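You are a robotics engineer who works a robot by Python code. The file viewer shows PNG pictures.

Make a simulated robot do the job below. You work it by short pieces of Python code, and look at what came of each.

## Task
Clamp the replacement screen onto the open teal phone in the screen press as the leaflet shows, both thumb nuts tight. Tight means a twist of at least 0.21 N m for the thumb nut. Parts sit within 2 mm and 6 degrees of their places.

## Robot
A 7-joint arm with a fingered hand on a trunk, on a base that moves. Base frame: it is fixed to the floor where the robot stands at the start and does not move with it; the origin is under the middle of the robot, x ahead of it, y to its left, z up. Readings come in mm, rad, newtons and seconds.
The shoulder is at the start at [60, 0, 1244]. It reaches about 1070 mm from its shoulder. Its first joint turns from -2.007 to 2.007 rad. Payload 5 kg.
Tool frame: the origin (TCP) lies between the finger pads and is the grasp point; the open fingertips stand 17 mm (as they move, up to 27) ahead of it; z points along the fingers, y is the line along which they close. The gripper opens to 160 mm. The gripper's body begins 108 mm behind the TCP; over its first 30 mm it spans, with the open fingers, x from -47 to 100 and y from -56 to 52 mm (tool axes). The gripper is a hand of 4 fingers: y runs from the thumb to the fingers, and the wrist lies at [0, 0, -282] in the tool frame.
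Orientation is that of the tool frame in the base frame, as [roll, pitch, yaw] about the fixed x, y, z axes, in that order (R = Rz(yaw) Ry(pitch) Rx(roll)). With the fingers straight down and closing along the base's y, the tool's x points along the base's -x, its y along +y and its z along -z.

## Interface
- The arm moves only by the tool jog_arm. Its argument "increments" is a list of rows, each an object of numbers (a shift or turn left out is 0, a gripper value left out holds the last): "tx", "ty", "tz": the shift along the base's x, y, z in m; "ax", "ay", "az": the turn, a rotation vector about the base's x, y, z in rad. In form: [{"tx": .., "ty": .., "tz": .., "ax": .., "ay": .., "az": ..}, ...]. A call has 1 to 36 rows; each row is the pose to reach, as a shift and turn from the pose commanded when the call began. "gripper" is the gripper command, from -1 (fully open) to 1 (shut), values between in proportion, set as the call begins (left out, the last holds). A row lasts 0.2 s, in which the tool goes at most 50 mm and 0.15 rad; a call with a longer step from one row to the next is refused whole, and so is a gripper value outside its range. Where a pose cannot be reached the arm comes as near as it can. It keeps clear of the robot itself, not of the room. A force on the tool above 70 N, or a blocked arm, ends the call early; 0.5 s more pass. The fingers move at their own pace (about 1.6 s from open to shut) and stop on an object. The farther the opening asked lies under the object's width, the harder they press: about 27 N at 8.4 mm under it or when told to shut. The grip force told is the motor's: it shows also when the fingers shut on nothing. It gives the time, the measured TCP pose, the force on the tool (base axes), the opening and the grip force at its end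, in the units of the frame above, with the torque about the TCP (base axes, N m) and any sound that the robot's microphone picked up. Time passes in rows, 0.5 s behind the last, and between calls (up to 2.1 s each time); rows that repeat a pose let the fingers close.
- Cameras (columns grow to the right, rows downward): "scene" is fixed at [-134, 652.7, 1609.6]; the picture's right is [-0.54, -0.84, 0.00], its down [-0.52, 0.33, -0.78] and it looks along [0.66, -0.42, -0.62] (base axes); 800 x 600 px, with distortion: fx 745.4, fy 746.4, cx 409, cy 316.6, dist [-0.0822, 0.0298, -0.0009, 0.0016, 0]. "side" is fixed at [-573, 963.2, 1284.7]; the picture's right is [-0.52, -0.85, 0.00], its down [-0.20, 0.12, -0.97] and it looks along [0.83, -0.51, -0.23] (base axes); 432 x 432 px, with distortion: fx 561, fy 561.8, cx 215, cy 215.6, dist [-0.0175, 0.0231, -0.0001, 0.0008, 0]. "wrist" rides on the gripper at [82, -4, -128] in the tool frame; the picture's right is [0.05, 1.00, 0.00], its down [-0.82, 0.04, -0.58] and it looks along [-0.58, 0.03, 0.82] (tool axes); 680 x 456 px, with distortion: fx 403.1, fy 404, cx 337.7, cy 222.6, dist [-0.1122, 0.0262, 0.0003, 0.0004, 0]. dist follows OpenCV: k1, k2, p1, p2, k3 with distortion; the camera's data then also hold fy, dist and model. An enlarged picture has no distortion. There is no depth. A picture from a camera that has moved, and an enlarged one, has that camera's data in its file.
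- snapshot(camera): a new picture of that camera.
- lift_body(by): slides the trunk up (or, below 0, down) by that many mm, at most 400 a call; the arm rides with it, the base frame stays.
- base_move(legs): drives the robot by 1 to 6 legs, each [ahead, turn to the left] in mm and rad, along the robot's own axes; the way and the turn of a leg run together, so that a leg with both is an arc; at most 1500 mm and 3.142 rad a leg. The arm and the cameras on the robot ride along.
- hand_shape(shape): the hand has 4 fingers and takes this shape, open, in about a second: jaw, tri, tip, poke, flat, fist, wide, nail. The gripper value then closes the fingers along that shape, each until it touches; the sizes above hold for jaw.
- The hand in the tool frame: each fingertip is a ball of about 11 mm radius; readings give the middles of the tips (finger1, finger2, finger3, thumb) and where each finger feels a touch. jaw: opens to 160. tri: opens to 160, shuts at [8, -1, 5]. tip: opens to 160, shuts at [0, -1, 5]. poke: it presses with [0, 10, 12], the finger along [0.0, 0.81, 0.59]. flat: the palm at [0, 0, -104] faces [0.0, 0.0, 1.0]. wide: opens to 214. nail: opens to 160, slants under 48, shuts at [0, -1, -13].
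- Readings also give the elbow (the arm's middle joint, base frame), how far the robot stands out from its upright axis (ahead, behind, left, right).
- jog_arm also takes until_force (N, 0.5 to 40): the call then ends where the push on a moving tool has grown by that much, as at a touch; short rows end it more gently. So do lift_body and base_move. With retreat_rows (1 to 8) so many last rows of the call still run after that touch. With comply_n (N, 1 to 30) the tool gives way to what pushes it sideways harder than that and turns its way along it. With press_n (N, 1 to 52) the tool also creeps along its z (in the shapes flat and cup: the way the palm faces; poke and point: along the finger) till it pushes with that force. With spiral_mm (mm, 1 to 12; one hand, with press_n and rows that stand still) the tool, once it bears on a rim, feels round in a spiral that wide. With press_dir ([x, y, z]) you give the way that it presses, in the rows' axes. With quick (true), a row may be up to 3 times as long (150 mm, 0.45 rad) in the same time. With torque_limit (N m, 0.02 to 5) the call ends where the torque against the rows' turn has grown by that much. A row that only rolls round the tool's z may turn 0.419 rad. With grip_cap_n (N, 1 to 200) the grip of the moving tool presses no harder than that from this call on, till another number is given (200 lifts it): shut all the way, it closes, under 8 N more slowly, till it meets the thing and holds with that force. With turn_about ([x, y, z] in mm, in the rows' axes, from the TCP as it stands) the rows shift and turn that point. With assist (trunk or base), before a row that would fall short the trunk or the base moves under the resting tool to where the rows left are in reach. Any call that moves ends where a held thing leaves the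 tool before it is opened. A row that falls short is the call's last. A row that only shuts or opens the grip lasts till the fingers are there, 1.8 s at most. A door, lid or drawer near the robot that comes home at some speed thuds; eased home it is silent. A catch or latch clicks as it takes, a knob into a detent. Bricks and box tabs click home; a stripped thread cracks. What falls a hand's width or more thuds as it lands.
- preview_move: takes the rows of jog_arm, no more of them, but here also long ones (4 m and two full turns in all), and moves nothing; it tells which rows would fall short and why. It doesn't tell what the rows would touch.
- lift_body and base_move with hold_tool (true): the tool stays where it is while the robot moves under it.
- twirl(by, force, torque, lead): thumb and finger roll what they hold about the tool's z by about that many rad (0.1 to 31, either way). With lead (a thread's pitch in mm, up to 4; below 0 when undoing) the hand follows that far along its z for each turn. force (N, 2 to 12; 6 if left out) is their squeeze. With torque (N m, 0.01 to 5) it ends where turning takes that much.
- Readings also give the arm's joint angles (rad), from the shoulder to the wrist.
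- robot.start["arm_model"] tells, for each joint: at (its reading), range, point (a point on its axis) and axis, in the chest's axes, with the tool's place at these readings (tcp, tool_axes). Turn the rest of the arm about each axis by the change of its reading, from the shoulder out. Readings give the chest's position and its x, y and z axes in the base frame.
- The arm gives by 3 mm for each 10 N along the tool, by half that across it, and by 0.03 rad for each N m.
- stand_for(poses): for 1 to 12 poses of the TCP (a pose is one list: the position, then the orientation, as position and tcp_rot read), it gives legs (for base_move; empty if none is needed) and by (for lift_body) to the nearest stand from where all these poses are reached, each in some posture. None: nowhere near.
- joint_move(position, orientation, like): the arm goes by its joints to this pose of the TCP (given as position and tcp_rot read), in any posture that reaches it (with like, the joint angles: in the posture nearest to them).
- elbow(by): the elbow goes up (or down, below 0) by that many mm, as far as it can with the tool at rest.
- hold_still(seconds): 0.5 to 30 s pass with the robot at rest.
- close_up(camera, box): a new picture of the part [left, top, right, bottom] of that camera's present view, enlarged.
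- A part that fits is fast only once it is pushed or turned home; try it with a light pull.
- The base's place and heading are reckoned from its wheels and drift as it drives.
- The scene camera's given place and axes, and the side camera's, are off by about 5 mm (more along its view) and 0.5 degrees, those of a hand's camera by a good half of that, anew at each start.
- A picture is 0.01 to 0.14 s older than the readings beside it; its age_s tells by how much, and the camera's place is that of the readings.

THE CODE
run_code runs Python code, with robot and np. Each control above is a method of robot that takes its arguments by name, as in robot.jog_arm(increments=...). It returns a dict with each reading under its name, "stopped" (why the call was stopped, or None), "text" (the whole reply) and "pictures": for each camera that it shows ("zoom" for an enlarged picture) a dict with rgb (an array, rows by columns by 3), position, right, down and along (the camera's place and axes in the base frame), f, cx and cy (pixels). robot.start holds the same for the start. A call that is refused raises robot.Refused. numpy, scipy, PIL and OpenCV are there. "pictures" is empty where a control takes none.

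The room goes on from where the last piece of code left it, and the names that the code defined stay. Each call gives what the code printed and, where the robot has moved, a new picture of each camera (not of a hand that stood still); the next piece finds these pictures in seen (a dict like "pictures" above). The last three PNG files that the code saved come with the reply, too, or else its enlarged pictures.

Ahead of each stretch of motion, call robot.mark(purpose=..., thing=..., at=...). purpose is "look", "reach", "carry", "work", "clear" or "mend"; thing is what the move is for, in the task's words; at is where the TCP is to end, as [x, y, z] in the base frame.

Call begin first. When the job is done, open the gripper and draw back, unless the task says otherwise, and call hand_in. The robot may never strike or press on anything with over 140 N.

Request:
begin()

```text
The code runs in /workdir/runs/start0.
time_s: 0.0
position: [274.6, -271.3, 1139.8]
tcp_rot: [-3.141, 0.001, 3.141]
force: [0.4, 0.7, 0.6]
moment: [0.02, 0.0, 0.0]
gripper_width: 159.9
finger_force: 0.0
shape: jaw
fingertips: [[29.5, 90.6, 7.5], [-0.4, 90.6, 6.4], [-30.7, 90.3, 6.9], [0.1, -92.9, 4.2]]
joint angles: [0.084, -0.099, -0.784, 2.307, -0.375, 1.061, -2.665]
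elbow: [48.5, -25.9, 1633.5]
trunk travel left (down, up): [-853.0, 137.0]
robot x, y, heading: [-3.3, 0.9, -0.002]
stands out: [340.0, 302.0, 345.0, 379.0]
chest position: [-0.4, 0.1, 1245.0]
chest axes: [[1.0, 0.0, 0.0], [0.0, 1.0, 0.0], [0.0, 0.0, 1.0]]
at 0 s; pictures: scene, wrist, side
```

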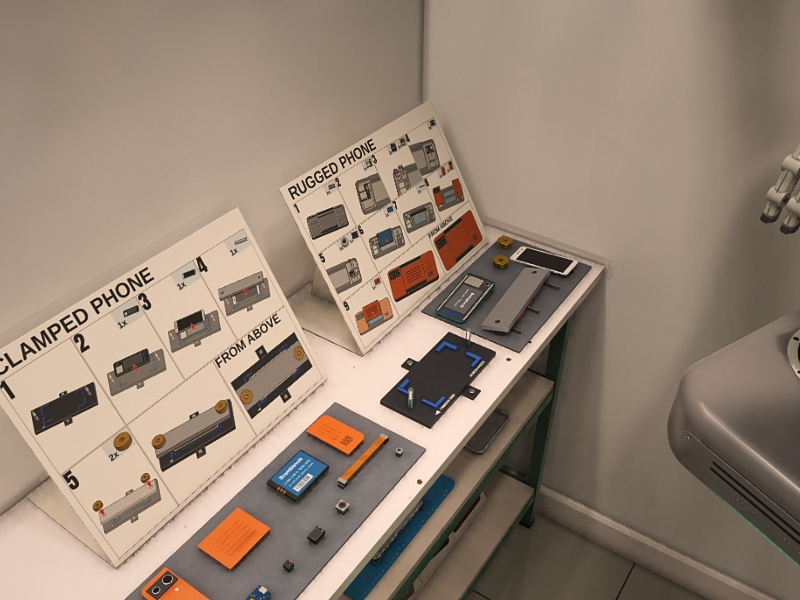

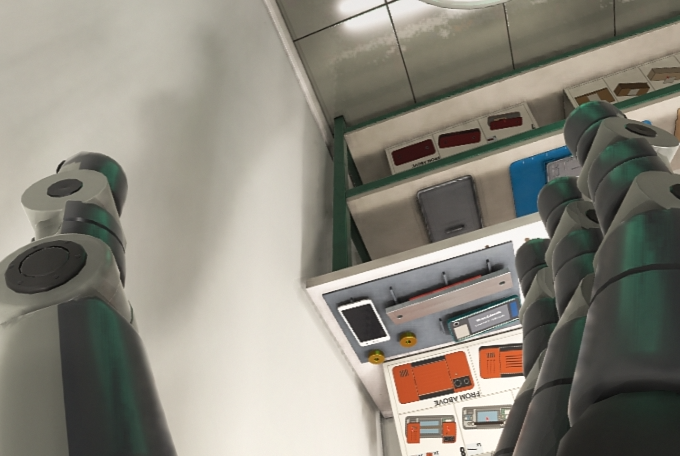

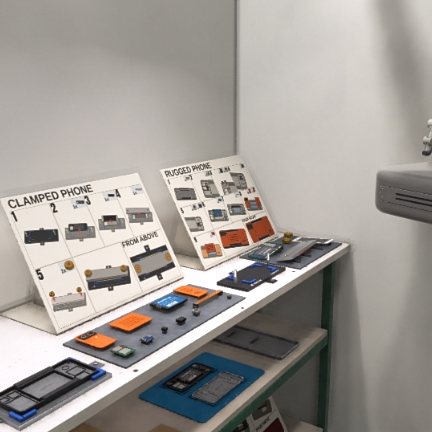

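```python
from PIL import Image
def sv(p,name):
    Image.fromarray(p['rgb'].astype(np.uint8)).save(name)
print(robot.start.keys())
print(robot.start['arm_model'])
for k,p in robot.start['pictures'].items():
    print(k,{a:b for a,b in p.items() if a!='rgb'})
r=robot.close_up(camera='scene',box=[0,200,340,570]); sv(r['pictures']['zoom'],'a.png'); print(r['text'])
r=robot.close_up(camera='scene',box=[410,220,610,370]); sv(r['pictures']['zoom'],'b.png'); zb=r['pictures']['zoom']
r=robot.close_up(camera='scene',box=[365,320,515,435]); sv(r['pictures']['zoom'],'c.png'); zc=r['pictures']['zoom']
print({a:b for a,b in zc.items() if a!='rgb'})
```

```text
dict_keys(['stopped', 'text', 'time_s', 'position', 'tcp_rot', 'force', 'moment', 'gripper_width', 'finger_force', 'shape', 'fingertips', 'joint angles', 'elbow', 'trunk travel left (down, up)', 'robot x, y, heading', 'stands out', 'chest position', 'chest axes', 'pictures', 'arm_model'])
{'at': [0.08395, -0.09983, -0.78365, 2.3075, -0.3749, 1.06081, -2.66582], 'range': [[-1.95477, 1.95477], [-0.31416, 2.70526], [-2.56563, 2.56563], [0.03491, 2.56563], [-2.86234, 2.86234], [-2.86234, 2.86234], [-3.00197, 3.00197]], 'point': [[60.0, 0.0, -99.9], [60.0, 0.0, 0.1], [48.5, 1.0, 115.5], [47.0, -26.9, 387.8], [129.5, -118.7, 341.3], [274.7, -271.1, 176.6], [274.7, -271.1, 106.6]], 'axis': [[0.0, 0.0, -1.0], [0.0838, 0.9965, 0.0], [-0.0994, 0.0084, 0.995], [0.7593, 0.647, 0.0704], [0.5431, -0.5704, -0.6162], [0.7698, 0.3965, -0.5002], [0.0, -0.0001, -1.0]], 'slides': [False, False, False, False, False, False, False], 'tcp': [274.7, -271.2, -105.1], 'tool_axes': [[-1.0, 0.0, 0.0], [0.0, 1.0, -0.0001], [0.0, -0.0001, -1.0]]}
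scene {'position': array([-134. ,  652.7, 1609.6]), 'right': array([-0.536 , -0.8442,  0.    ]), 'down': array([-0.5249,  0.3332, -0.7832]), 'along': array([ 0.6612, -0.4198, -0.6217]), 'f': 745.4, 'cx': 409.0, 'cy': 316.6, 'fy': 746.4, 'dist': array([-0.0822,  0.0298, -0.0009,  0.0016,  0.    ]), 'model': 'radial', 'age_s': 0.067}
wrist {'position': array([ 193.3, -276. , 1265.8]), 'right': array([-0.0523,  0.9987,  0.0016]), 'down': array([0.8155, 0.0418, 0.5772]), 'along': array([ 0.5764,  0.0316, -0.8166]), 'f': 403.1, 'cx': 337.7, 'cy': 222.6, 'fy': 404.0, 'dist': array([-0.1122,  0.0262,  0.0003,  0.0004,  0.    ]), 'model': 'radial', 'age_s': 0.052}
side {'position': array([-573. ,  963.2, 1284.7]), 'right': array([-0.5241, -0.8517,  0.    ]), 'down': array([-0.1968,  0.1211, -0.9729]), 'along': array([ 0.8286, -0.5099, -0.2311]), 'f': 561.0, 'cx': 215.0, 'cy': 215.6, 'fy': 561.8, 'dist': array([-0.0175,  0.0231, -0.0001,  0.0008,  0.    ]), 'model': 'radial', 'age_s': 0.089}
1.58 times; it has an f, cx and cy of its own
{'position': array([-134. ,  652.7, 1609.6]), 'right': array([-0.536 , -0.8442,  0.    ]), 'down': array([-0.5249,  0.3332, -0.7832]), 'along': array([ 0.6612, -0.4198, -0.6217]), 'f': 3891.6, 'cx': 237.7, 'cy': -17.9, 'age_s': 0.067}
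at 0 s; pictures: a.png, b.png, c.png
```

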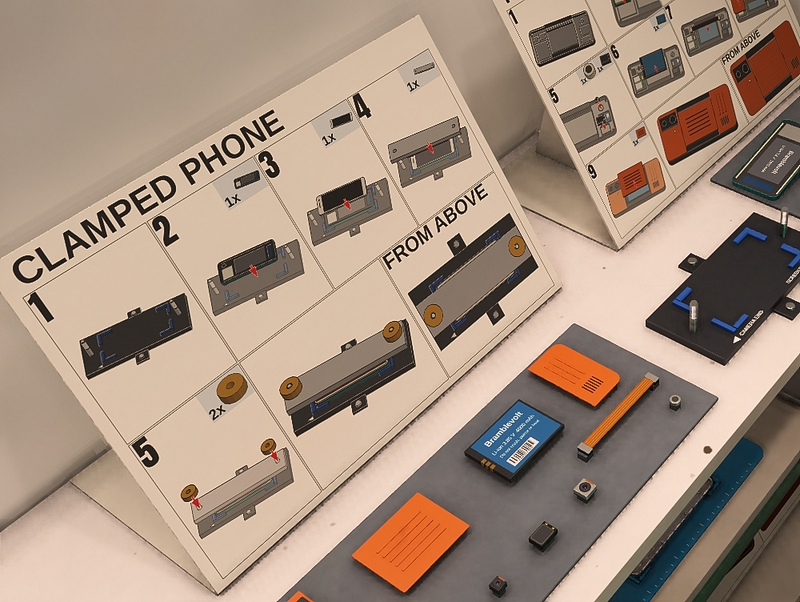

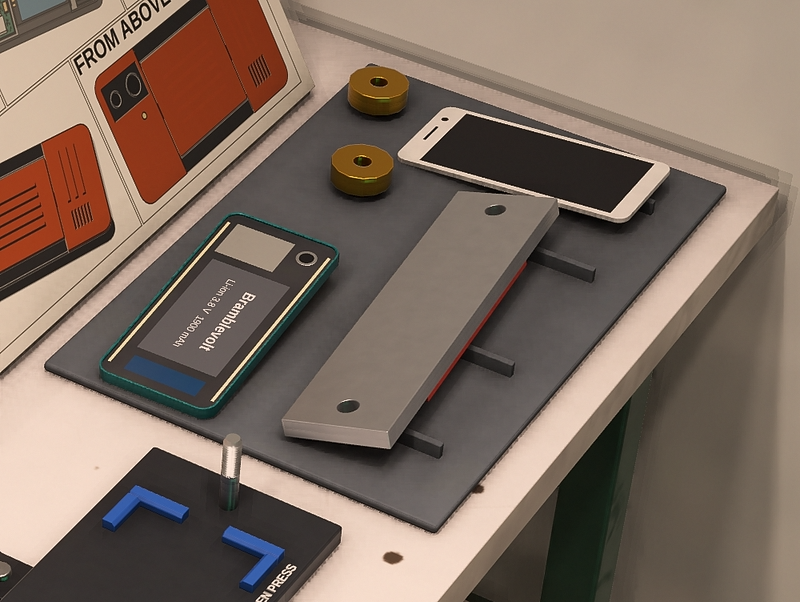

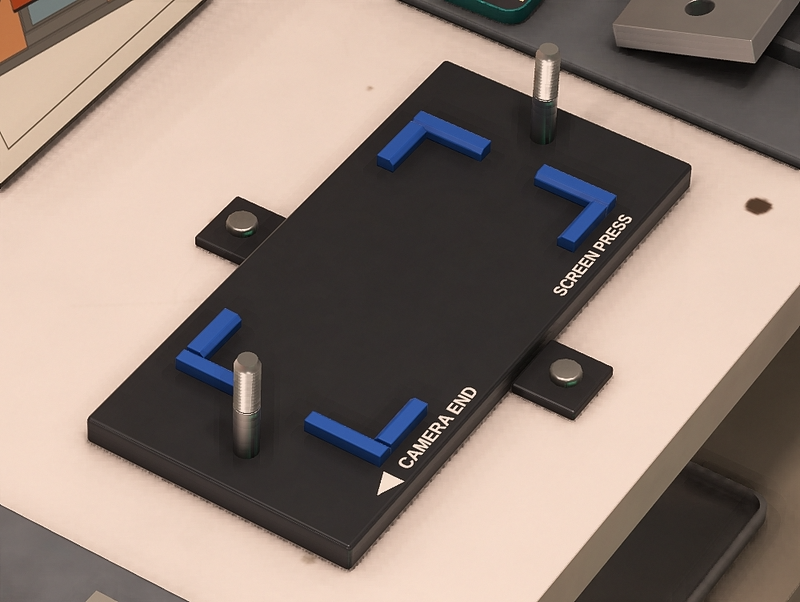

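```python
r=robot.close_up(camera='scene',box=[70,290,200,410]); sv(r['pictures']['zoom'],'a.png'); 
r=robot.close_up(camera='scene',box=[160,225,290,360]); sv(r['pictures']['zoom'],'b.png')
r=robot.close_up(camera='scene',box=[140,320,320,480]); sv(r['pictures']['zoom'],'c.png')
```

```text
at 0 s; pictures: a.png, b.png, c.png
```

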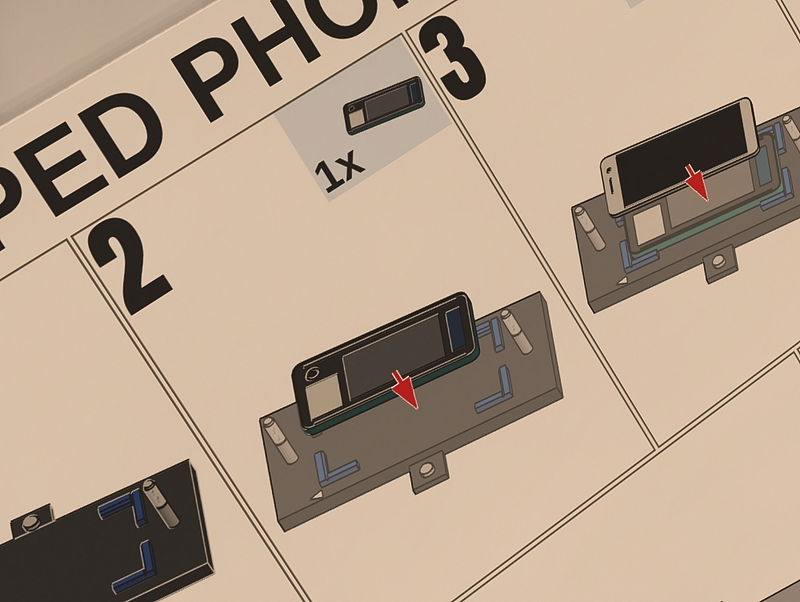

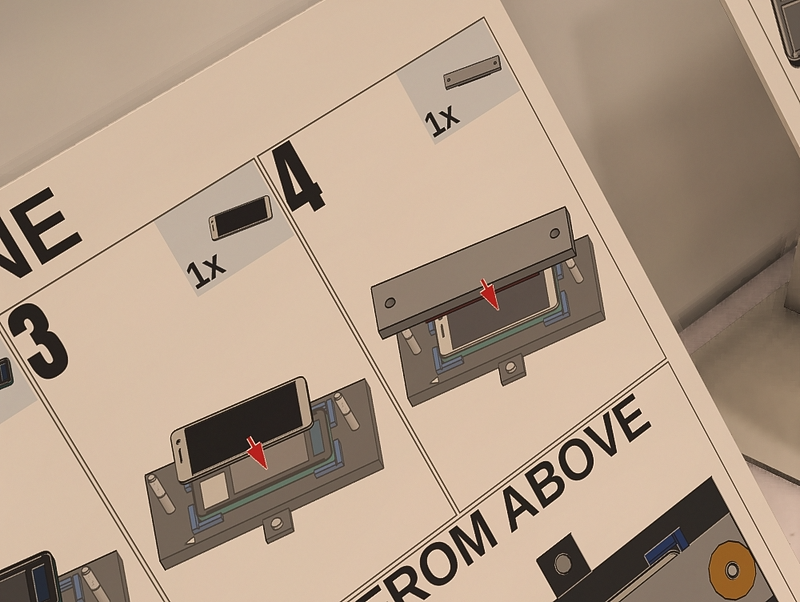

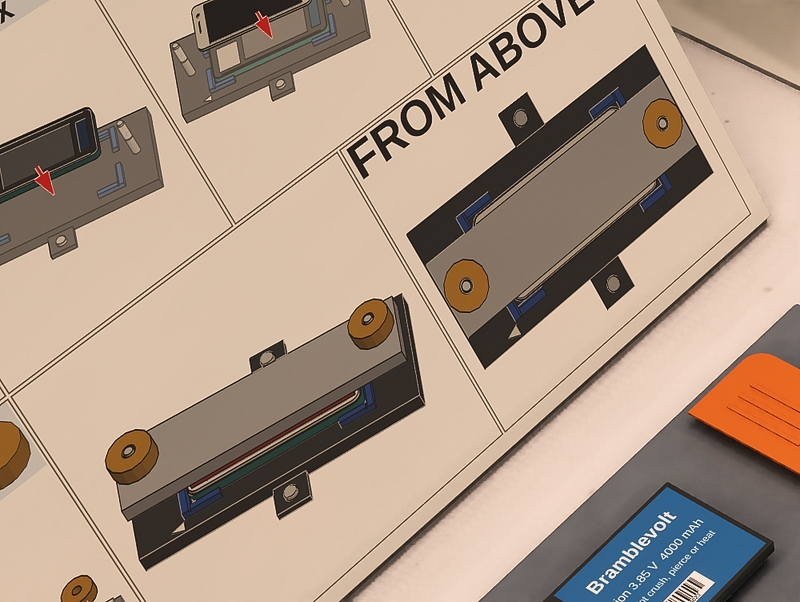

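```python
r=robot.close_up(camera='side',box=[210,222,350,302]); sv(r['pictures']['zoom'],'a.png'); zs=r['pictures']['zoom']
r=robot.close_up(camera='wrist',box=[315,230,535,380]); sv(r['pictures']['zoom'],'b.png'); zw=r['pictures']['zoom']
r=robot.close_up(camera='scene',box=[480,225,590,310]); sv(r['pictures']['zoom'],'c.png'); zd=r['pictures']['zoom']
for z in (zs,zw,zd,zb): print({a:b for a,b in z.items() if a!='rgb'}, z['rgb'].shape)
```

```text
{'position': array([-573. ,  963.2, 1284.7]), 'right': array([-0.5241, -0.8517,  0.    ]), 'down': array([-0.1968,  0.1211, -0.9729]), 'along': array([ 0.8286, -0.5099, -0.2311]), 'f': 1730.1, 'cx': 15.2, 'cy': 72.9, 'age_s': 0.089} (432, 432, 3)
{'position': array([ 193.3, -276. , 1265.8]), 'right': array([-0.0523,  0.9987,  0.0016]), 'down': array([0.8155, 0.0418, 0.5772]), 'along': array([ 0.5764,  0.0316, -0.8166]), 'f': 1172.7, 'cx': 74.0, 'cy': -21.7, 'age_s': 0.052} (455, 680, 3)
{'position': array([-134. ,  652.7, 1609.6]), 'right': array([-0.536 , -0.8442,  0.    ]), 'down': array([-0.5249,  0.3332, -0.7832]), 'along': array([ 0.6612, -0.4198, -0.6217]), 'f': 5254.1, 'cx': -491.1, 'cy': 647.8, 'age_s': 0.067} (602, 800, 3)
{'position': array([-134. ,  652.7, 1609.6]), 'right': array([-0.536 , -0.8442,  0.    ]), 'down': array([-0.5249,  0.3332, -0.7832]), 'along': array([ 0.6612, -0.4198, -0.6217]), 'f': 2965.2, 'cx': -3.9, 'cy': 386.8, 'age_s': 0.067} (602, 800, 3)
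at 0 s; pictures: a.png, b.png, c.png
```

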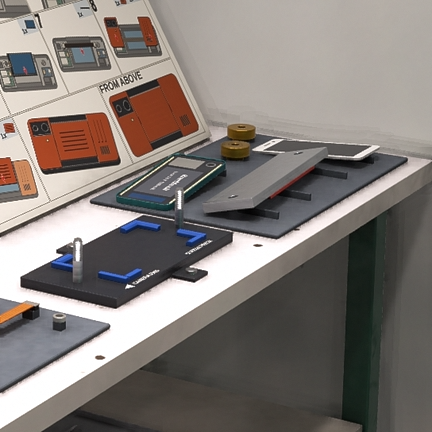

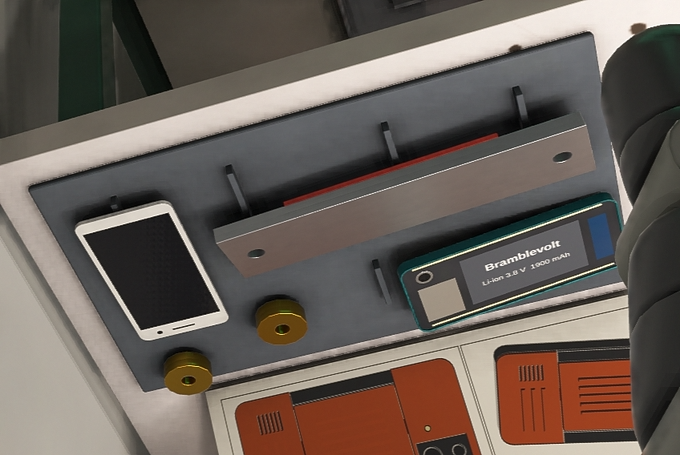

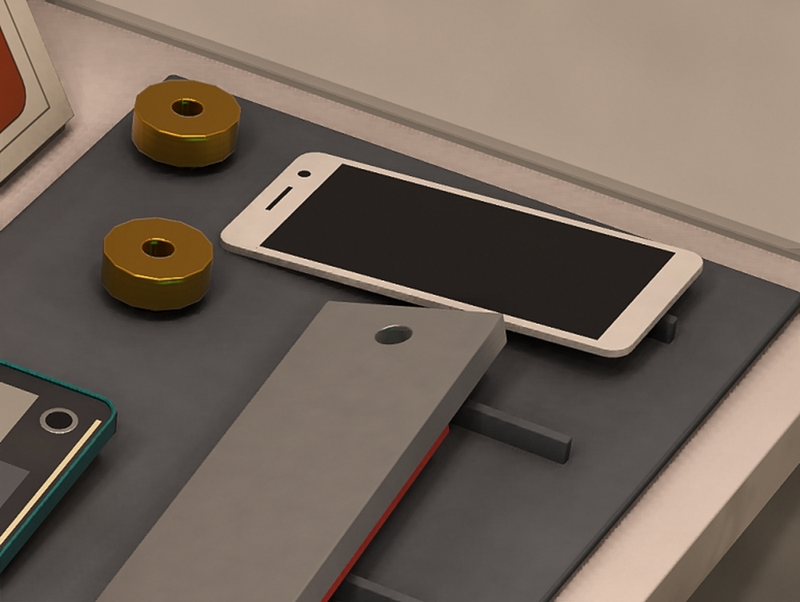

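```python
import cv2
from scipy.spatial.transform import Rotation as Rot
np.set_printoptions(precision=2,suppress=True,linewidth=150)
def ray(p,u,v):
    if 'dist' in p and p.get('dist') is not None:
        K=np.array([[p['f'],0,p['cx']],[0,p.get('fy',p['f']),p['cy']],[0,0,1]])
        x,y=cv2.undistortPoints(np.array([[[u,v]]],float),K,np.array(p['dist'],float))[0,0]
    else:
        x=(u-p['cx'])/p['f']; y=(v-p['cy'])/p['f']
    d=p['along']+x*p['right']+y*p['down']
    return np.array(p['position'],float),d/np.linalg.norm(d)
def tri(*obs):
    A=np.zeros((3,3));b=np.zeros(3);rs=[]
    for p,u,v in obs:
        o,d=ray(p,u,v);M=np.eye(3)-np.outer(d,d);A+=M;b+=M@o;rs.append((o,M))
    X=np.linalg.solve(A,b)
    return X,np.array([np.linalg.norm(M@(X-o)) for o,M in rs])
def onz(p,u,v,z):
    o,d=ray(p,u,v);return o+d*(z-o[2])/d[2]
def proj(p,X):
    X=np.atleast_2d(np.array(X,float))-p['position']
    c=np.stack([X@p['right'],X@p['down'],X@p['along']],1)
    if 'dist' in p:
        K=np.array([[p['f'],0,p['cx']],[0,p.get('fy',p['f']),p['cy']],[0,0,1]])
        return cv2.projectPoints(c,np.zeros(3),np.zeros(3),K,np.array(p['dist'],float))[0][:,0]
    return np.stack([p['cx']+p['f']*c[:,0]/c[:,2],p['cy']+p['f']*c[:,1]/c[:,2]],1)
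P={'nutA':[(zb,378,82),(zw,188,380),(zs,241,127)],
'nutB':[(zb,362,161),(zw,283,329),(zs,235,144)],
'holeFar':[(zb,496,210),(zw,255,253)],
'holeNear':[(zb,348,406),(zw,562,157)],
'bar1':[(zb,457,192),(zw,243,278)],
'bar2':[(zb,557,198),(zw,216,243)],
'bar3':[(zb,388,433),(zw,586,125)],
'bar4':[(zb,283,419),(zw,596,171)],
'scr1':[(zd,342,164),(zw,140,330)],
'scr2':[(zd,260,245),(zw,219,310)],
'scr3':[(zd,598,340),(zw,168,214)],
'scr4':[(zd,673,254),(zw,83,236)],
'phcam':[(zb,307,258),(zw,424,276)],
'mat1':[(zb,725,187),(zw,30,187)],
'mat2':[(zb,436,530),(zw,592,33)],
'spot':[(zb,393,557),(zw,638,28)],
}
for k,o in P.items(): print(k,*tri(*o))
print('stud1',*tri((zc,247,358),(zs,78,239)));print('stud2',*tri((zc,547,49),(zs,180,191)))
```

```text
nutA [ 817.   -173.42  809.02] [4.49 3.56 6.06]
nutB [ 763.44 -122.08  810.58] [4.63 3.28 6.03]
holeFar [ 693.29 -147.43  818.43] [0.84 0.84]
holeNear [611.04   2.12 820.8 ] [2. 2.]
bar1 [ 722.84 -149.26  810.9 ] [0.59 0.59]
bar2 [ 679.65 -171.68  824.29] [0.72 0.72]
bar3 [582.56   3.87 826.83] [1.73 1.73]
bar4 [624.41  26.28 815.62] [1.52 1.52]
scr1 [ 781.37 -203.91  803.67] [0.32 0.32]
scr2 [ 760.33 -157.97  804.42] [0.94 0.94]
scr3 [ 670.46 -198.2   811.93] [0.13 0.13]
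scr4 [ 691.73 -244.02  810.56] [0.01 0.01]
phcam [707.32 -48.75 819.76] [1.68 1.68]
mat1 [ 671.33 -274.99  796.23] [1.53 1.53]
mat2 [545.14   4.98 800.58] [2.53 2.53]
spot [542.95  28.78 798.29] [2.88 2.88]
stud1 [551.87 212.21 823.45] [1.55 1.55]
stud2 [623.38  53.48 819.78] [1.09 1.09]
at 0 s; pictures: none, as the robot has not moved
```

```python
def zoom(cam,box,name=None):
    z=robot.close_up(camera=cam,box=[int(b) for b in box])['pictures']['zoom']
    if name: sv(z,name)
    return z
z_ph=zoom('scene',[415,260,515,335],'a.png')
z_ph_s=zoom('side',[230,228,302,280],'b.png')
z_ph_w=zoom('wrist',[425,280,538,356],'c.png')
for z in (z_ph,z_ph_s,z_ph_w): print(z['f'],z['cx'],z['cy'],z['rgb'].shape)
```

```text
5953.7 -47.7 453.3 (602, 800, 3)
3367.4 -90.2 -14.3 (432, 432, 3)
2275.0 -496.0 -325.6 (455, 680, 3)
at 0 s; pictures: a.png, b.png, c.png
```

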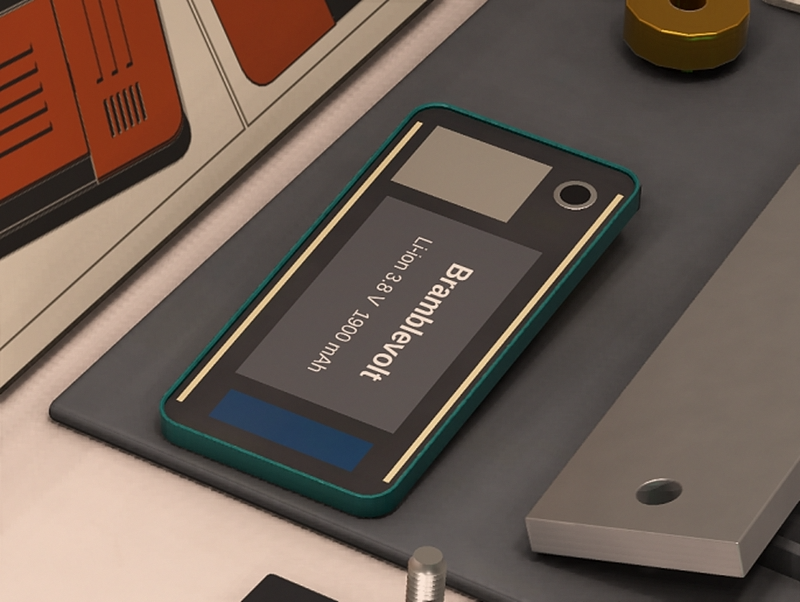

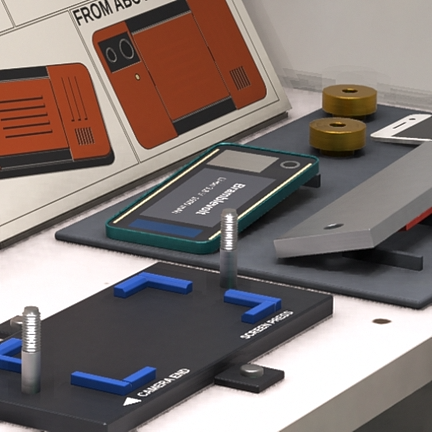

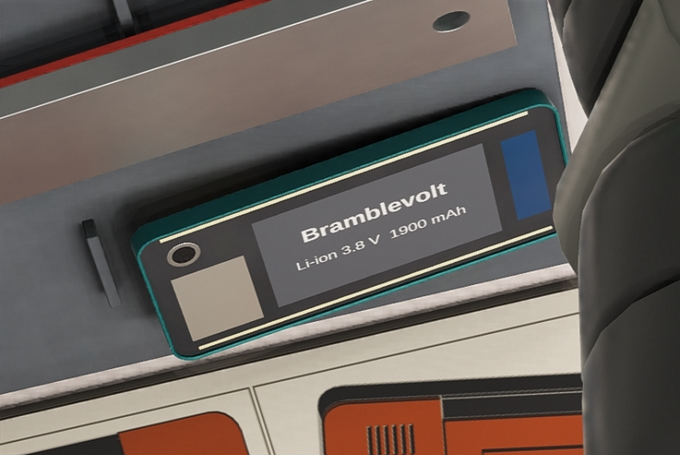

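```python
S0=robot.start['pictures']
sc,sd,w0=S0['scene'],S0['side'],S0['wrist']
ph={'sh1':[(z_ph,437,126),(z_ph_w,193,341)],'sh2':[(z_ph,552,165),(z_ph_w,172,280)],'sh3':[(z_ph,508,222),(z_ph_w,244,256)],'sh4':[(z_ph,391,181),(z_ph_w,264,317)],
'b1':[(z_ph,387,196),(z_ph_w,278,306)],'b2':[(z_ph,542,252),(z_ph_w,252,219)],'b3':[(z_ph,393,433),(z_ph_w,485,143)],'b4':[(z_ph,236,374),(z_ph_w,501,231)],
'u1':[(z_ph,232,389),(z_ph_w,516,220)],'u2':[(z_ph,374,441),(z_ph_w,500,142)],'u3':[(z_ph,350,472),(z_ph_w,535,130)],'u4':[(z_ph,208,418),(z_ph_w,549,210)],
'cam':[(z_ph,575,195),(z_ph_w,184,254)]}
th=np.radians(24.3);U=np.array([np.cos(th),np.sin(th),0]);V=np.array([-np.sin(th),np.cos(th),0]);Z=np.array([0,0,1.])
def uvz(X): X=np.array(X);return np.stack([X@U,X@V,X@Z],-1)
for k,o in ph.items(): X,e=tri(*o);print(k,X,uvz(X),e)
for k,o in P.items(): X,e=tri(*o[:2]);print(k,X,uvz(X),e)
for n,(u,v) in dict(benchcorner=(604,266),benchedge=(340,590),leaf1=(490,243),leaf2=(362,354),leafC1=(326,378),leafC2=(117,567),matfar=(503,231),matnear=(421,311)).items():
    X=onz(sc,u,v,797);print(n,X,uvz(X))
print('leaf top',[ (uvz(tri((sc,*a),(sd,*b))[0])) for a,b in [((430,100),(241,154)),((279,190),(161,169)),((238,207),(136,172))]])
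print('grey',tri((sc,668,420),(sd,376,200)))
for z in (0,100,200,300,400): print(z,onz(w0,465,8,z),onz(w0,420,0,z),onz(w0,508,0,z))
print('legs',onz(w0,339,120,0),uvz(onz(w0,339,120,0)),uvz(onz(sc,527,522,0)))
zoom('wrist',[300,0,680,200],'a.png');zoom('scene',[560,100,800,600],'b.png')
```

```text
sh1 [745.3  -37.33 820.76] [ 663.91 -340.72  820.76] [1.29 1.29]
sh2 [718.2  -49.89 821.02] [ 634.04 -341.02  821.02] [1.61 1.61]
sh3 [708.33 -30.23 819.17] [ 633.14 -319.04  819.17] [1.34 1.34]
sh4 [735.49 -17.47 818.91] [ 663.14 -318.58  818.91] [1.31 1.31]
b1 [731.8  -13.87 818.03] [ 661.26 -313.79  818.03] [1.61 1.61]
b2 [695.42 -30.58 817.66] [ 621.23 -314.04  817.66] [2.27 2.27]
b3 [665.84  31.28 812.36] [ 619.72 -245.49  812.36] [2.06 2.06]
b4 [702.42  47.45 811.8 ] [ 659.71 -245.81  811.8 ] [1.61 1.61]
u1 [698.58  50.99 811.24] [ 657.67 -241.    811.24] [1.95 1.95]
u2 [666.14  35.98 811.72] [ 621.93 -241.33  811.72] [2.25 2.25]
u3 [661.89  45.36 810.32] [ 621.92 -231.04  810.32] [2.02 2.02]
u4 [694.65  60.1  810.02] [ 657.84 -231.08  810.02] [1.62 1.62]
cam [707.62 -48.43 819.92] [ 625.   -335.33  819.92] [1.41 1.41]
nutA [ 812.56 -172.    816.05] [ 669.79 -491.14  816.05] [0.55 0.55]
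nutB [ 759.92 -121.04  817.2 ] [ 642.78 -423.03  817.2 ] [0.9 0.9]
holeFar [ 693.29 -147.43  818.43] [ 571.2  -419.66  818.43] [0.84 0.84]
holeNear [611.04   2.12 820.8 ] [ 557.78 -249.52  820.8 ] [2. 2.]
bar1 [ 722.84 -149.26  810.9 ] [ 597.38 -433.5   810.9 ] [0.59 0.59]
bar2 [ 679.65 -171.68  824.29] [ 548.79 -436.15  824.29] [0.72 0.72]
bar3 [582.56   3.87 826.83] [ 532.54 -236.2   826.83] [1.73 1.73]
bar4 [624.41  26.28 815.62] [ 579.9  -233.    815.62] [1.52 1.52]
scr1 [ 781.37 -203.91  803.67] [ 628.23 -507.39  803.67] [0.32 0.32]
scr2 [ 760.33 -157.97  804.42] [ 627.96 -456.85  804.42] [0.94 0.94]
scr3 [ 670.46 -198.2   811.93] [ 529.5  -456.54  811.93] [0.13 0.13]
scr4 [ 691.73 -244.02  810.56] [ 530.02 -507.06  810.56] [0.01 0.01]
phcam [707.32 -48.75 819.76] [ 624.59 -335.51  819.76] [1.68 1.68]
mat1 [ 671.33 -274.99  796.23] [ 498.69 -526.88  796.23] [1.53 1.53]
mat2 [545.14   4.98 800.58] [ 498.89 -219.8   800.58] [2.53 2.53]
spot [542.95  28.78 798.29] [ 506.68 -197.2   798.29] [2.88 2.88]
benchcorner [ 660.99 -297.04  797.  ] [ 480.19 -542.73  797.  ]
benchedge [326.35 459.54 797.  ] [486.55 284.53 797.  ]
leaf1 [ 843.28 -160.08  797.  ] [ 702.69 -492.92  797.  ]
leaf2 [688.09 222.65 797.  ] [718.76 -80.23 797.  ]
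leafC1 [668.5  299.72 797.  ] [732.61  -1.93 797.  ]
leafC2 [500.95 683.12 797.  ] [737.68 416.45 797.  ]
matfar [ 865.13 -210.23  797.  ] [ 701.97 -547.62  797.  ]
matnear [732.29  77.53 797.  ] [ 699.31 -230.68  797.  ]
leaf top [array([ 875.13, -528.88, 1045.21]), array([ 875.61,  -94.26, 1048.14]), array([ 899.8 ,  -22.43, 1046.04])]
grey (array([ 162.04,  152.08, 1065.13]), array([2.62, 2.62]))
0 [312.24 100.02   0.  ] [301.36 -33.74   0.  ] [279.7  221.28   0.  ]
100 [302.84  70.31 100.  ] [292.82 -52.88 100.  ] [272.88 181.99 100.  ]
200 [293.45  40.61 200.  ] [284.28 -72.02 200.  ] [266.05 142.7  200.  ]
300 [284.05  10.9  300.  ] [275.75 -91.15 300.  ] [259.23 103.42 300.  ]
400 [274.65 -18.81 400.  ] [ 267.21 -110.29  400.  ] [252.4   64.13 400.  ]
legs [ 675.8  -244.33    0.  ] [ 515.38 -500.79    0.  ] [ 533.74 -497.1    -0.  ]
at 0 s; pictures: a.png, b.png
```

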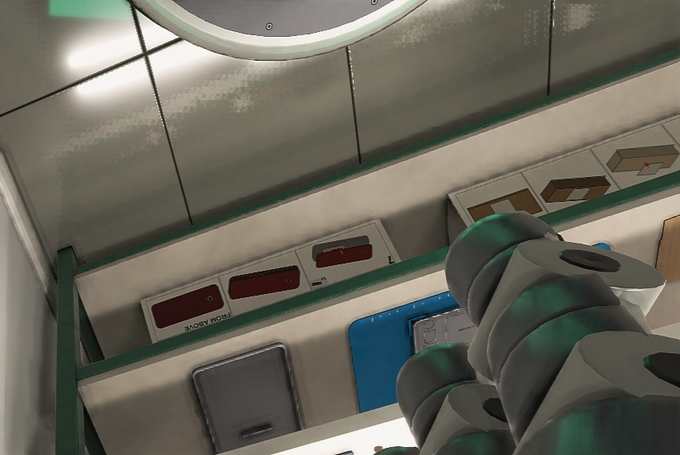

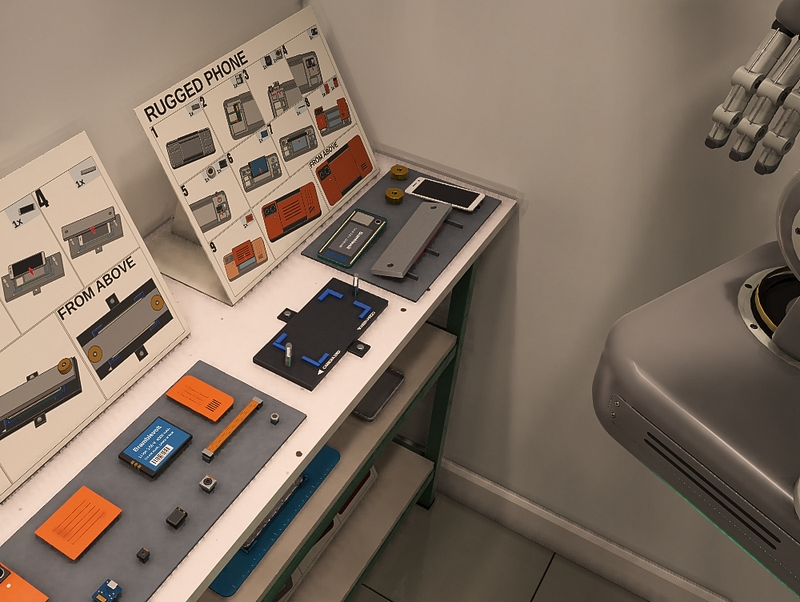

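```python
from scipy.optimize import least_squares
AM=robot.start['arm_model']
q0=np.array(AM['at']);PT=np.array(AM['point']);AX=np.array(AM['axis']);RG=np.array(AM['range'])
def fk(q,chest=np.array([0,0,1245.])):
    R=np.eye(3);t=np.zeros(3);pts=[]
    for i in range(7):
        pts.append(R@PT[i]+t+chest)
        Ri=Rot.from_rotvec(AX[i]/np.linalg.norm(AX[i])*(q[i]-q0[i])).as_matrix()
        t=R@(PT[i]-Ri@PT[i])+t;R=R@Ri
    return R@np.array(AM['tcp'])+t+chest,R@np.array(AM['tool_axes']).T,pts
def ik(p,R,qi,chest=np.array([0,0,1245.])):
    def f(q):
        a,B,_=fk(q,chest);return np.r_[(a-p)/100,Rot.from_matrix(B@R.T).as_rotvec()*3,0.01*(q-qi)]
    s=least_squares(f,np.clip(qi,RG[:,0]+1e-3,RG[:,1]-1e-3),bounds=(RG[:,0],RG[:,1]));return s.x,np.linalg.norm(s.fun[:6])
def B(u,v,z): return u*U+v*V+z*Z
def Rdown(xang):  # tool x at this angle (deg) from u
    a=th+np.radians(xang);x=np.array([np.cos(a),np.sin(a),0]);z=-Z;return np.stack([x,np.cross(z,x),z],1)
def eul(R): return Rot.from_matrix(R).as_euler('xyz')
poses=[(B(641,-285,822),Rdown(90)),(B(590,-122,822),Rdown(-90)),(B(600,-482,815),Rdown(0)),(B(590,-122,822),Rdown(90)),(B(670,-491,815),Rdown(90)),(B(590,-35,840),Rdown(90))]
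print(robot.stand_for(poses=[list(map(float,np.r_[p,eul(R)])) for p,R in poses])['text'])
for dx in (0,80):
  q=q0.copy()
  for p,R in poses:
    ch=np.array([dx,0,1245.])
    pa,Ra,_=fk(q,ch)
    dv=Rot.from_matrix(R@Ra.T).as_rotvec()
    if abs(abs(dv[2])-np.pi)<0.1: dv=-np.pi*Z
    for s in np.linspace(0.1,1,10):
        q,e=ik(pa+(p-pa)*s,Rot.from_rotvec(dv*s).as_matrix()@Ra,q,ch)
    print(dx,q,round(e,3),uvz(fk(q,ch)[2][3]))
print('wall foot',[uvz(onz(sc,u,v,0)) for u,v in [(560,527),(700,590)]],[uvz(onz(w0,u,v,0)) for u,v in [(330,150),(272,0)]])
print('corner',uvz(tri((sc,422,50),(sd,236,100))[0]),tri((sc,422,50),(sd,236,100))[1])
```

```text
legs: [[0.0, -0.464], [167.7, 0.0], [0.0, 0.464]]
by: 0.0
0 [-0.35  1.19 -0.55  1.36  0.49  0.93 -1.11] 0.0 [ 424.04  -72.92 1356.69]
0 [-1.02  1.4  -1.08  1.74  1.12  1.24  1.72] 0.0 [ 392.04  162.58 1293.3 ]
0 [-0.11  1.47 -0.89  0.97  0.69  1.29  0.09] 0.0 [ 413.08 -174.79 1260.18]
0 [-0.61  1.02 -0.47  1.74  0.61  0.67 -0.94] 0.0 [ 399.71   23.5  1417.83]
0 [ 0.16  1.68 -0.64  0.21  0.21  1.54 -1.17] 0.017 [ 359.34 -255.05 1172.12]
0 [-0.81  0.98 -0.52  1.79  0.64  0.69 -0.82] 0.0 [ 377.23   86.96 1431.39]
80 [-0.38  1.05 -0.5   1.68  0.6   0.72 -1.18] 0.0 [ 479.55  -90.3  1407.17]
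80 [-1.11  1.27 -0.98  2.    1.22  1.07  1.66] 0.0 [ 438.43  155.72 1340.36]
80 [-0.19  1.31 -0.8   1.38  0.78  1.08 -0.05] 0.0 [ 490.65 -175.04 1319.99]
80 [-0.61  0.9  -0.36  2.    0.7   0.45 -0.94] 0.0 [ 450.65  -12.51 1456.78]
80 [-0.    1.3  -0.49  1.08  0.34  1.05 -1.27] 0.0 [ 468.56 -230.86 1315.35]
80 [-0.83  0.86 -0.4   2.03  0.7   0.49 -0.77] 0.0 [ 425.11   52.92 1469.76]
wall foot [array([ 455.  , -529.31,    0.  ]), array([  91.95, -543.88,    0.  ])] [array([ 604.5 , -568.38,    0.  ]), array([ 108.43, -547.33,    0.  ])]
corner [ 744.73 -288.2  1234.87] [4.36 4.36]
at 0 s; pictures: scene, wrist, side
```

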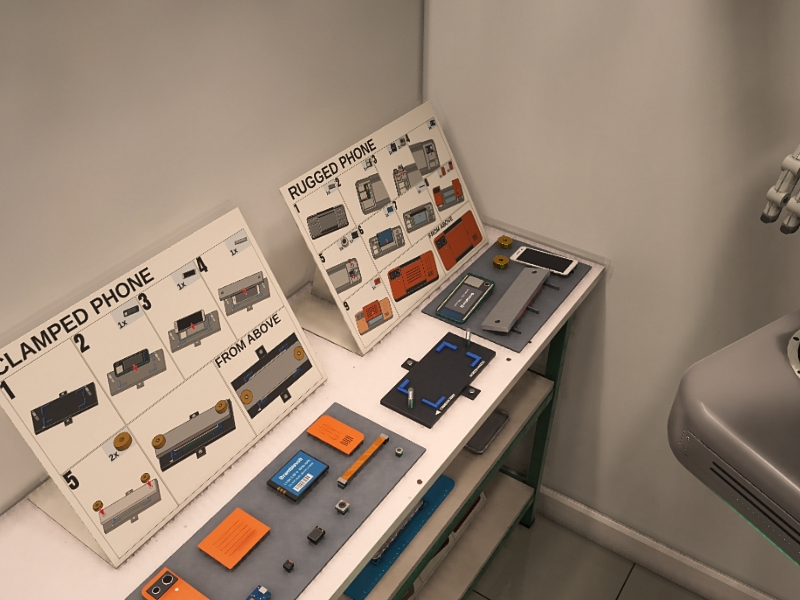

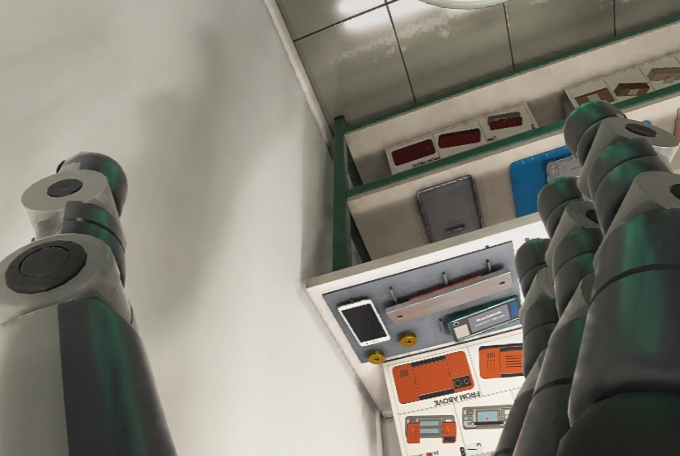

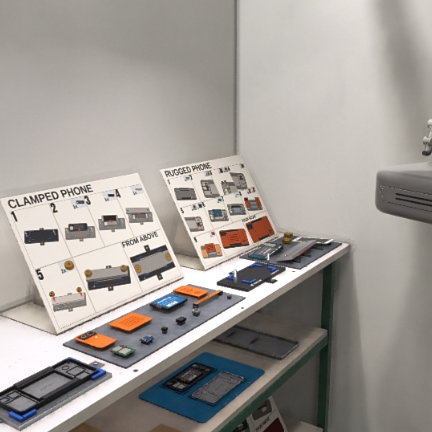

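```python
z_pr1=zoom('scene',[375,365,485,435]); z_pr2=zoom('scene',[395,320,505,400])
z_bar=zoom('scene',[470,255,580,340]); z_pr_s=zoom('side',[212,245,292,300])
z_w0a=zoom('wrist',[320,280,433,370]); z_w0b=zoom('wrist',[380,240,520,335])
robot.mark(purpose='reach',thing='teal phone',at=[365,-271,1140])
r=robot.base_move(legs=[[90,0]]); print(r['text'])
```

```text
time_s: 1.6
position: [364.7, -270.8, 1138.8]
tcp_rot: [-3.141, 0.001, -3.141]
force: [-0.6, 0.1, 0.9]
moment: [0.02, -0.01, -0.01]
gripper_width: 159.9
finger_force: 0.0
shape: jaw
fingertips: [[29.5, 90.6, 7.5], [-0.4, 90.6, 6.4], [-30.7, 90.3, 6.9], [0.1, -92.9, 4.2]]
joint angles: [0.084, -0.099, -0.784, 2.307, -0.375, 1.061, -2.665]
elbow: [135.2, -28.7, 1634.7]
trunk travel left (down, up): [-853.0, 137.0]
robot x, y, heading: [89.4, 0.9, 0.004]
stands out: [339.0, 302.0, 345.0, 379.0]
chest position: [90.6, 0.9, 1244.7]
chest axes: [[1.0, 0.0012, 0.0004], [-0.0012, 1.0, 0.0], [-0.0004, 0.0, 1.0]]
at 2 s; pictures: scene, wrist, side, 021_zoom.png, 022_zoom.png, 023_zoom.png
```

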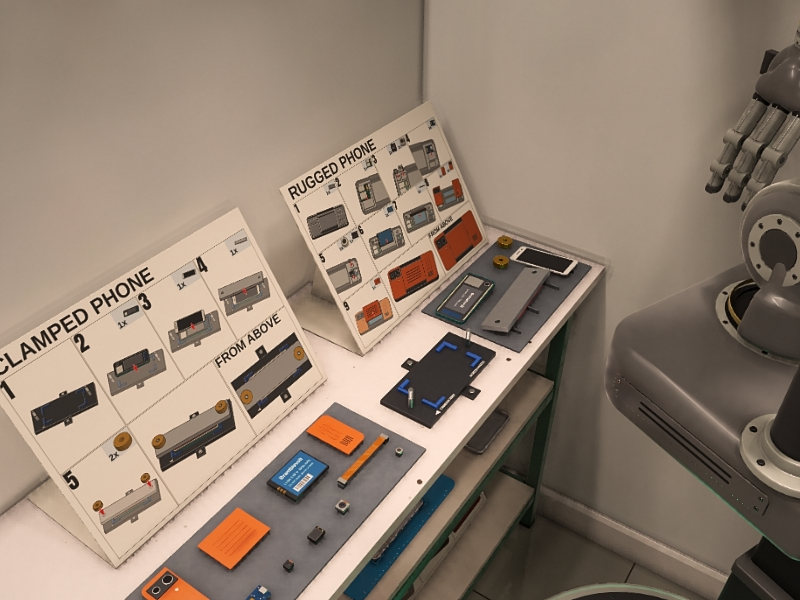

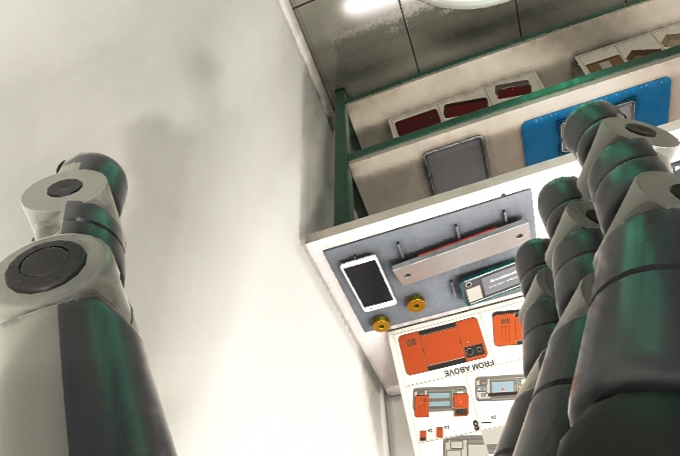

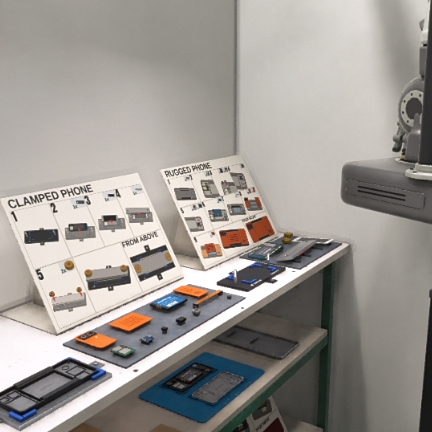

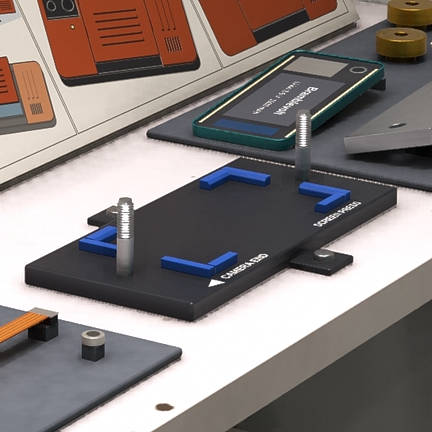

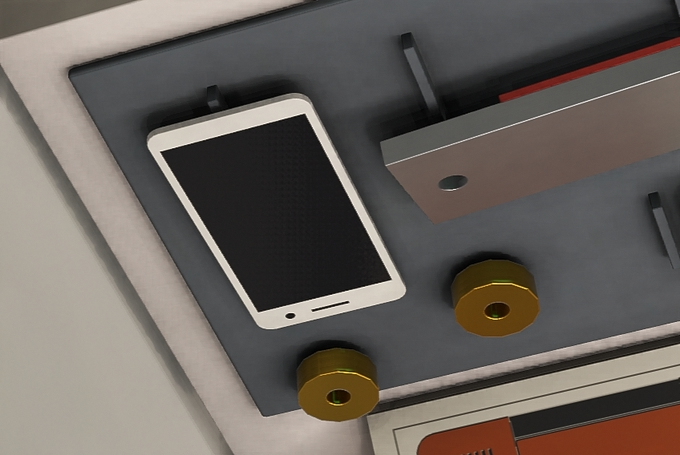

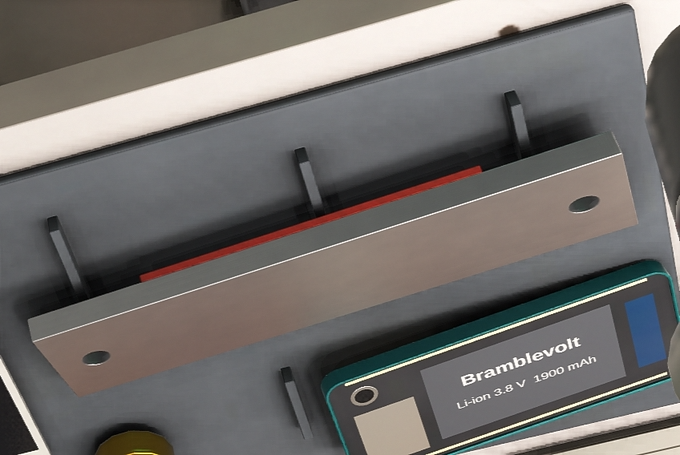

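```python
def pose(r): return np.array(r['position'],float),Rot.from_euler('xyz',r['tcp_rot']).as_matrix()
last=r
p_,R_=pose(r); w1=seen['wrist']
CP=R_.T@(w1['position']-p_); CR=R_.T@np.stack([w1['right'],w1['down'],w1['along']],1); print(CP,CR)
z_w1a=zoom('wrist',[315,240,450,340]); z_w1b=zoom('wrist',[380,195,550,315])
def cam_at(p,R):
    c=dict(w1);c['position']=p+R@CP;M=R@CR;c['right'],c['down'],c['along']=M.T;return c
print(uvz(p_))
pts=[B(590,-35,830),B(590,-208,830),B(540,-15,808),B(640,-15,808),B(641,-285,815),B(579,-482,806)]
for pp,a in [((400,-300,1030),135),((450,-260,1000),135),((480,-220,1000),145),((500,-200,980),130),((520,-200,980),140)]:
    print(pp,a,proj(cam_at(B(*pp),Rdown(a)),pts).round().tolist())
```

```text
[  81.38   -4.23 -125.48] [[ 0.05 -0.82 -0.57]
 [ 1.    0.04  0.03]
 [-0.   -0.58  0.82]]
[ 220.95 -396.89 1138.8 ]
(400, -300, 1030) 135 [[736.0, 38.0], [550.0, 162.0], [725.0, -37.0], [750.0, 64.0], [499.0, 231.0], [324.0, 285.0]]
(450, -260, 1000) 135 [[699.0, 27.0], [497.0, 166.0], [684.0, -57.0], [719.0, 57.0], [449.0, 241.0], [267.0, 296.0]]
(480, -220, 1000) 145 [[621.0, 81.0], [418.0, 184.0], [616.0, 1.0], [639.0, 113.0], [368.0, 251.0], [183.0, 281.0]]
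(500, -200, 980) 130 [[615.0, 4.0], [415.0, 175.0], [586.0, -86.0], [653.0, 33.0], [386.0, 254.0], [216.0, 319.0]]
(520, -200, 980) 140 [[601.0, 29.0], [384.0, 167.0], [587.0, -62.0], [630.0, 67.0], [343.0, 245.0], [158.0, 290.0]]
at 2 s; pictures: 026_zoom.png, 027_zoom.png
```

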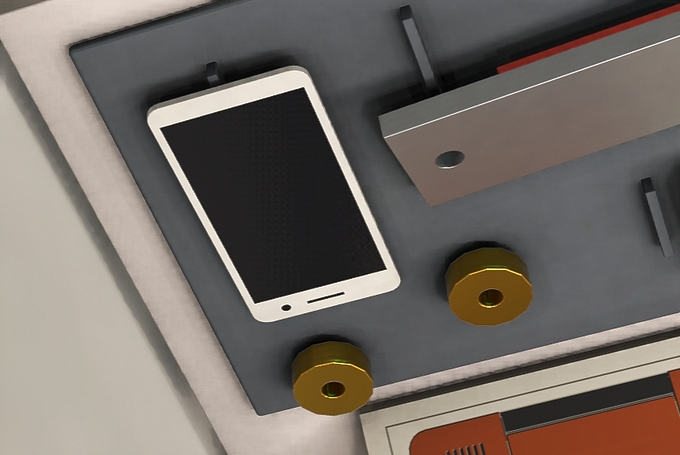

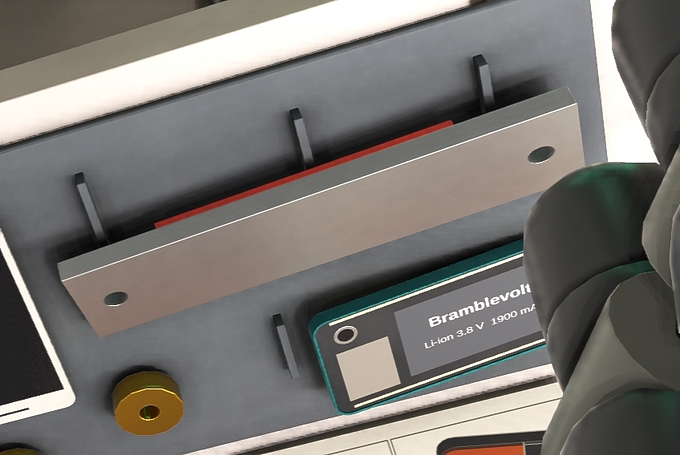

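```python
from scipy.interpolate import PchipInterpolator
LOG=[]
def mkrows(way,vmax=40.,wmax=0.14,nmin=2,start=None,ease=True,rv=None):
    """way: list of (p,R); rv: optional list of rotvecs (from start) for turns >= pi"""
    p0,R0=start if start is not None else pose(last)
    K=[np.zeros(6)]
    for i,(p,R) in enumerate(way):
        w=Rot.from_matrix(R@R0.T).as_rotvec()
        a=np.linalg.norm(w)
        if a>1e-6:
            alt=w/a*(a-2*np.pi)
            if np.linalg.norm(alt-K[-1][3:])<np.linalg.norm(w-K[-1][3:]): w=alt
        K.append(np.r_[p-p0,w])
    K=np.array(K);d=np.diff(K,axis=0)
    vm=np.broadcast_to(vmax,len(d))
    c=np.maximum(np.maximum(np.linalg.norm(d[:,:3],axis=1)/vm,np.linalg.norm(d[:,3:],axis=1)/wmax),1e-3)
    s=np.r_[0,np.cumsum(c)];f=PchipInterpolator(s,K)
    n=max(nmin,int(np.ceil(s[-1]+(1.5 if ease else 0))))
    while True:
        w=np.ones(n)
        if ease and n>=4: w[0]=w[-1]=0.4;w[1]=w[-2]=0.8
        Q=f(np.cumsum(w)/w.sum()*s[-1]);D=np.diff(np.vstack([np.zeros(6),Q]),axis=0)
        if np.linalg.norm(D[:,:3],axis=1).max()<=49 and np.linalg.norm(D[:,3:],axis=1).max()<=0.148: break
        n+=1
    rows=[]
    for q in Q:
        w=Rot.from_rotvec(q[3:]).as_rotvec()
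        rows.append(dict(tx=q[0]/1e3,ty=q[1]/1e3,tz=q[2]/1e3,ax=w[0],ay=w[1],az=w[2]))
    return [{k:float(v) for k,v in r_.items()} for r_ in rows]
def show(r):
    p,R=pose(r)
    print('t',r['time_s'],'stop',r['stopped'],'uvz',uvz(p),'xang %.2f'%np.degrees(np.arctan2(R[:,0]@V,R[:,0]@U)),'zaxis',(uvz(R[:,2])*1000).round(),'F',uvz(r['force']),'M',np.array(r['moment']),'w',r['gripper_width'],'ff',r['finger_force'])
    for l in r['text'].split('\n'):
        if not l.startswith(('time_s','position','tcp_rot','force:','moment:','gripper_width','finger_force','chest','stands','trunk','elbow','shape')): print('  ',l)
def jog(rows,**k):
    global last
    last=robot.jog_arm(increments=rows,**k);LOG.append(last);show(last);return last
def go(way,vmax=40.,wmax=0.14,nmin=2,hold=0,ease=True,**k):
    rows=mkrows(way,vmax,wmax,nmin,ease=ease);rows+= [rows[-1]]*hold
    return jog(rows,**k)
def mark(purpose,thing,p): robot.mark(purpose=purpose,thing=thing,at=[float(x) for x in p])
def gv(w): return float(1-w/80.)
way=[(B(505,-225,985),Rdown(136))]
print(robot.preview_move(increments=mkrows(way))['text'])
mark('reach','teal phone',B(641,-285,818))
r=go(way)
```

```text
every row is in reach
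fingertips at the last pose, as now bent (base frame): [[555.0, 98.0, 978.0], [584.0, 88.0, 978.0], [612.0, 78.0, 978.0], [522.0, -84.0, 981.0]]
t 4.2 stop None uvz [ 506.52 -223.22  986.  ] xang 135.96 zaxis [   -4.     5. -1000.] F [ 0.86 -0.28  1.2 ] M [0.03 0.01 0.05] w 159.9 ff 0.0
   fingertips: [[29.5, 90.2, 6.5], [0.6, 89.8, 5.6], [-30.3, 90.8, 6.2], [0.1, -92.9, 4.2]]
   joint angles: [-0.349, 0.391, -0.374, 2.258, 0.117, 0.625, -1.625]
   joints allow a turn about the tool's z of: [6.109, -2.269]
   robot x, y, heading: [89.3, 0.9, 0.004]
at 4 s; pictures: scene, wrist, side
```

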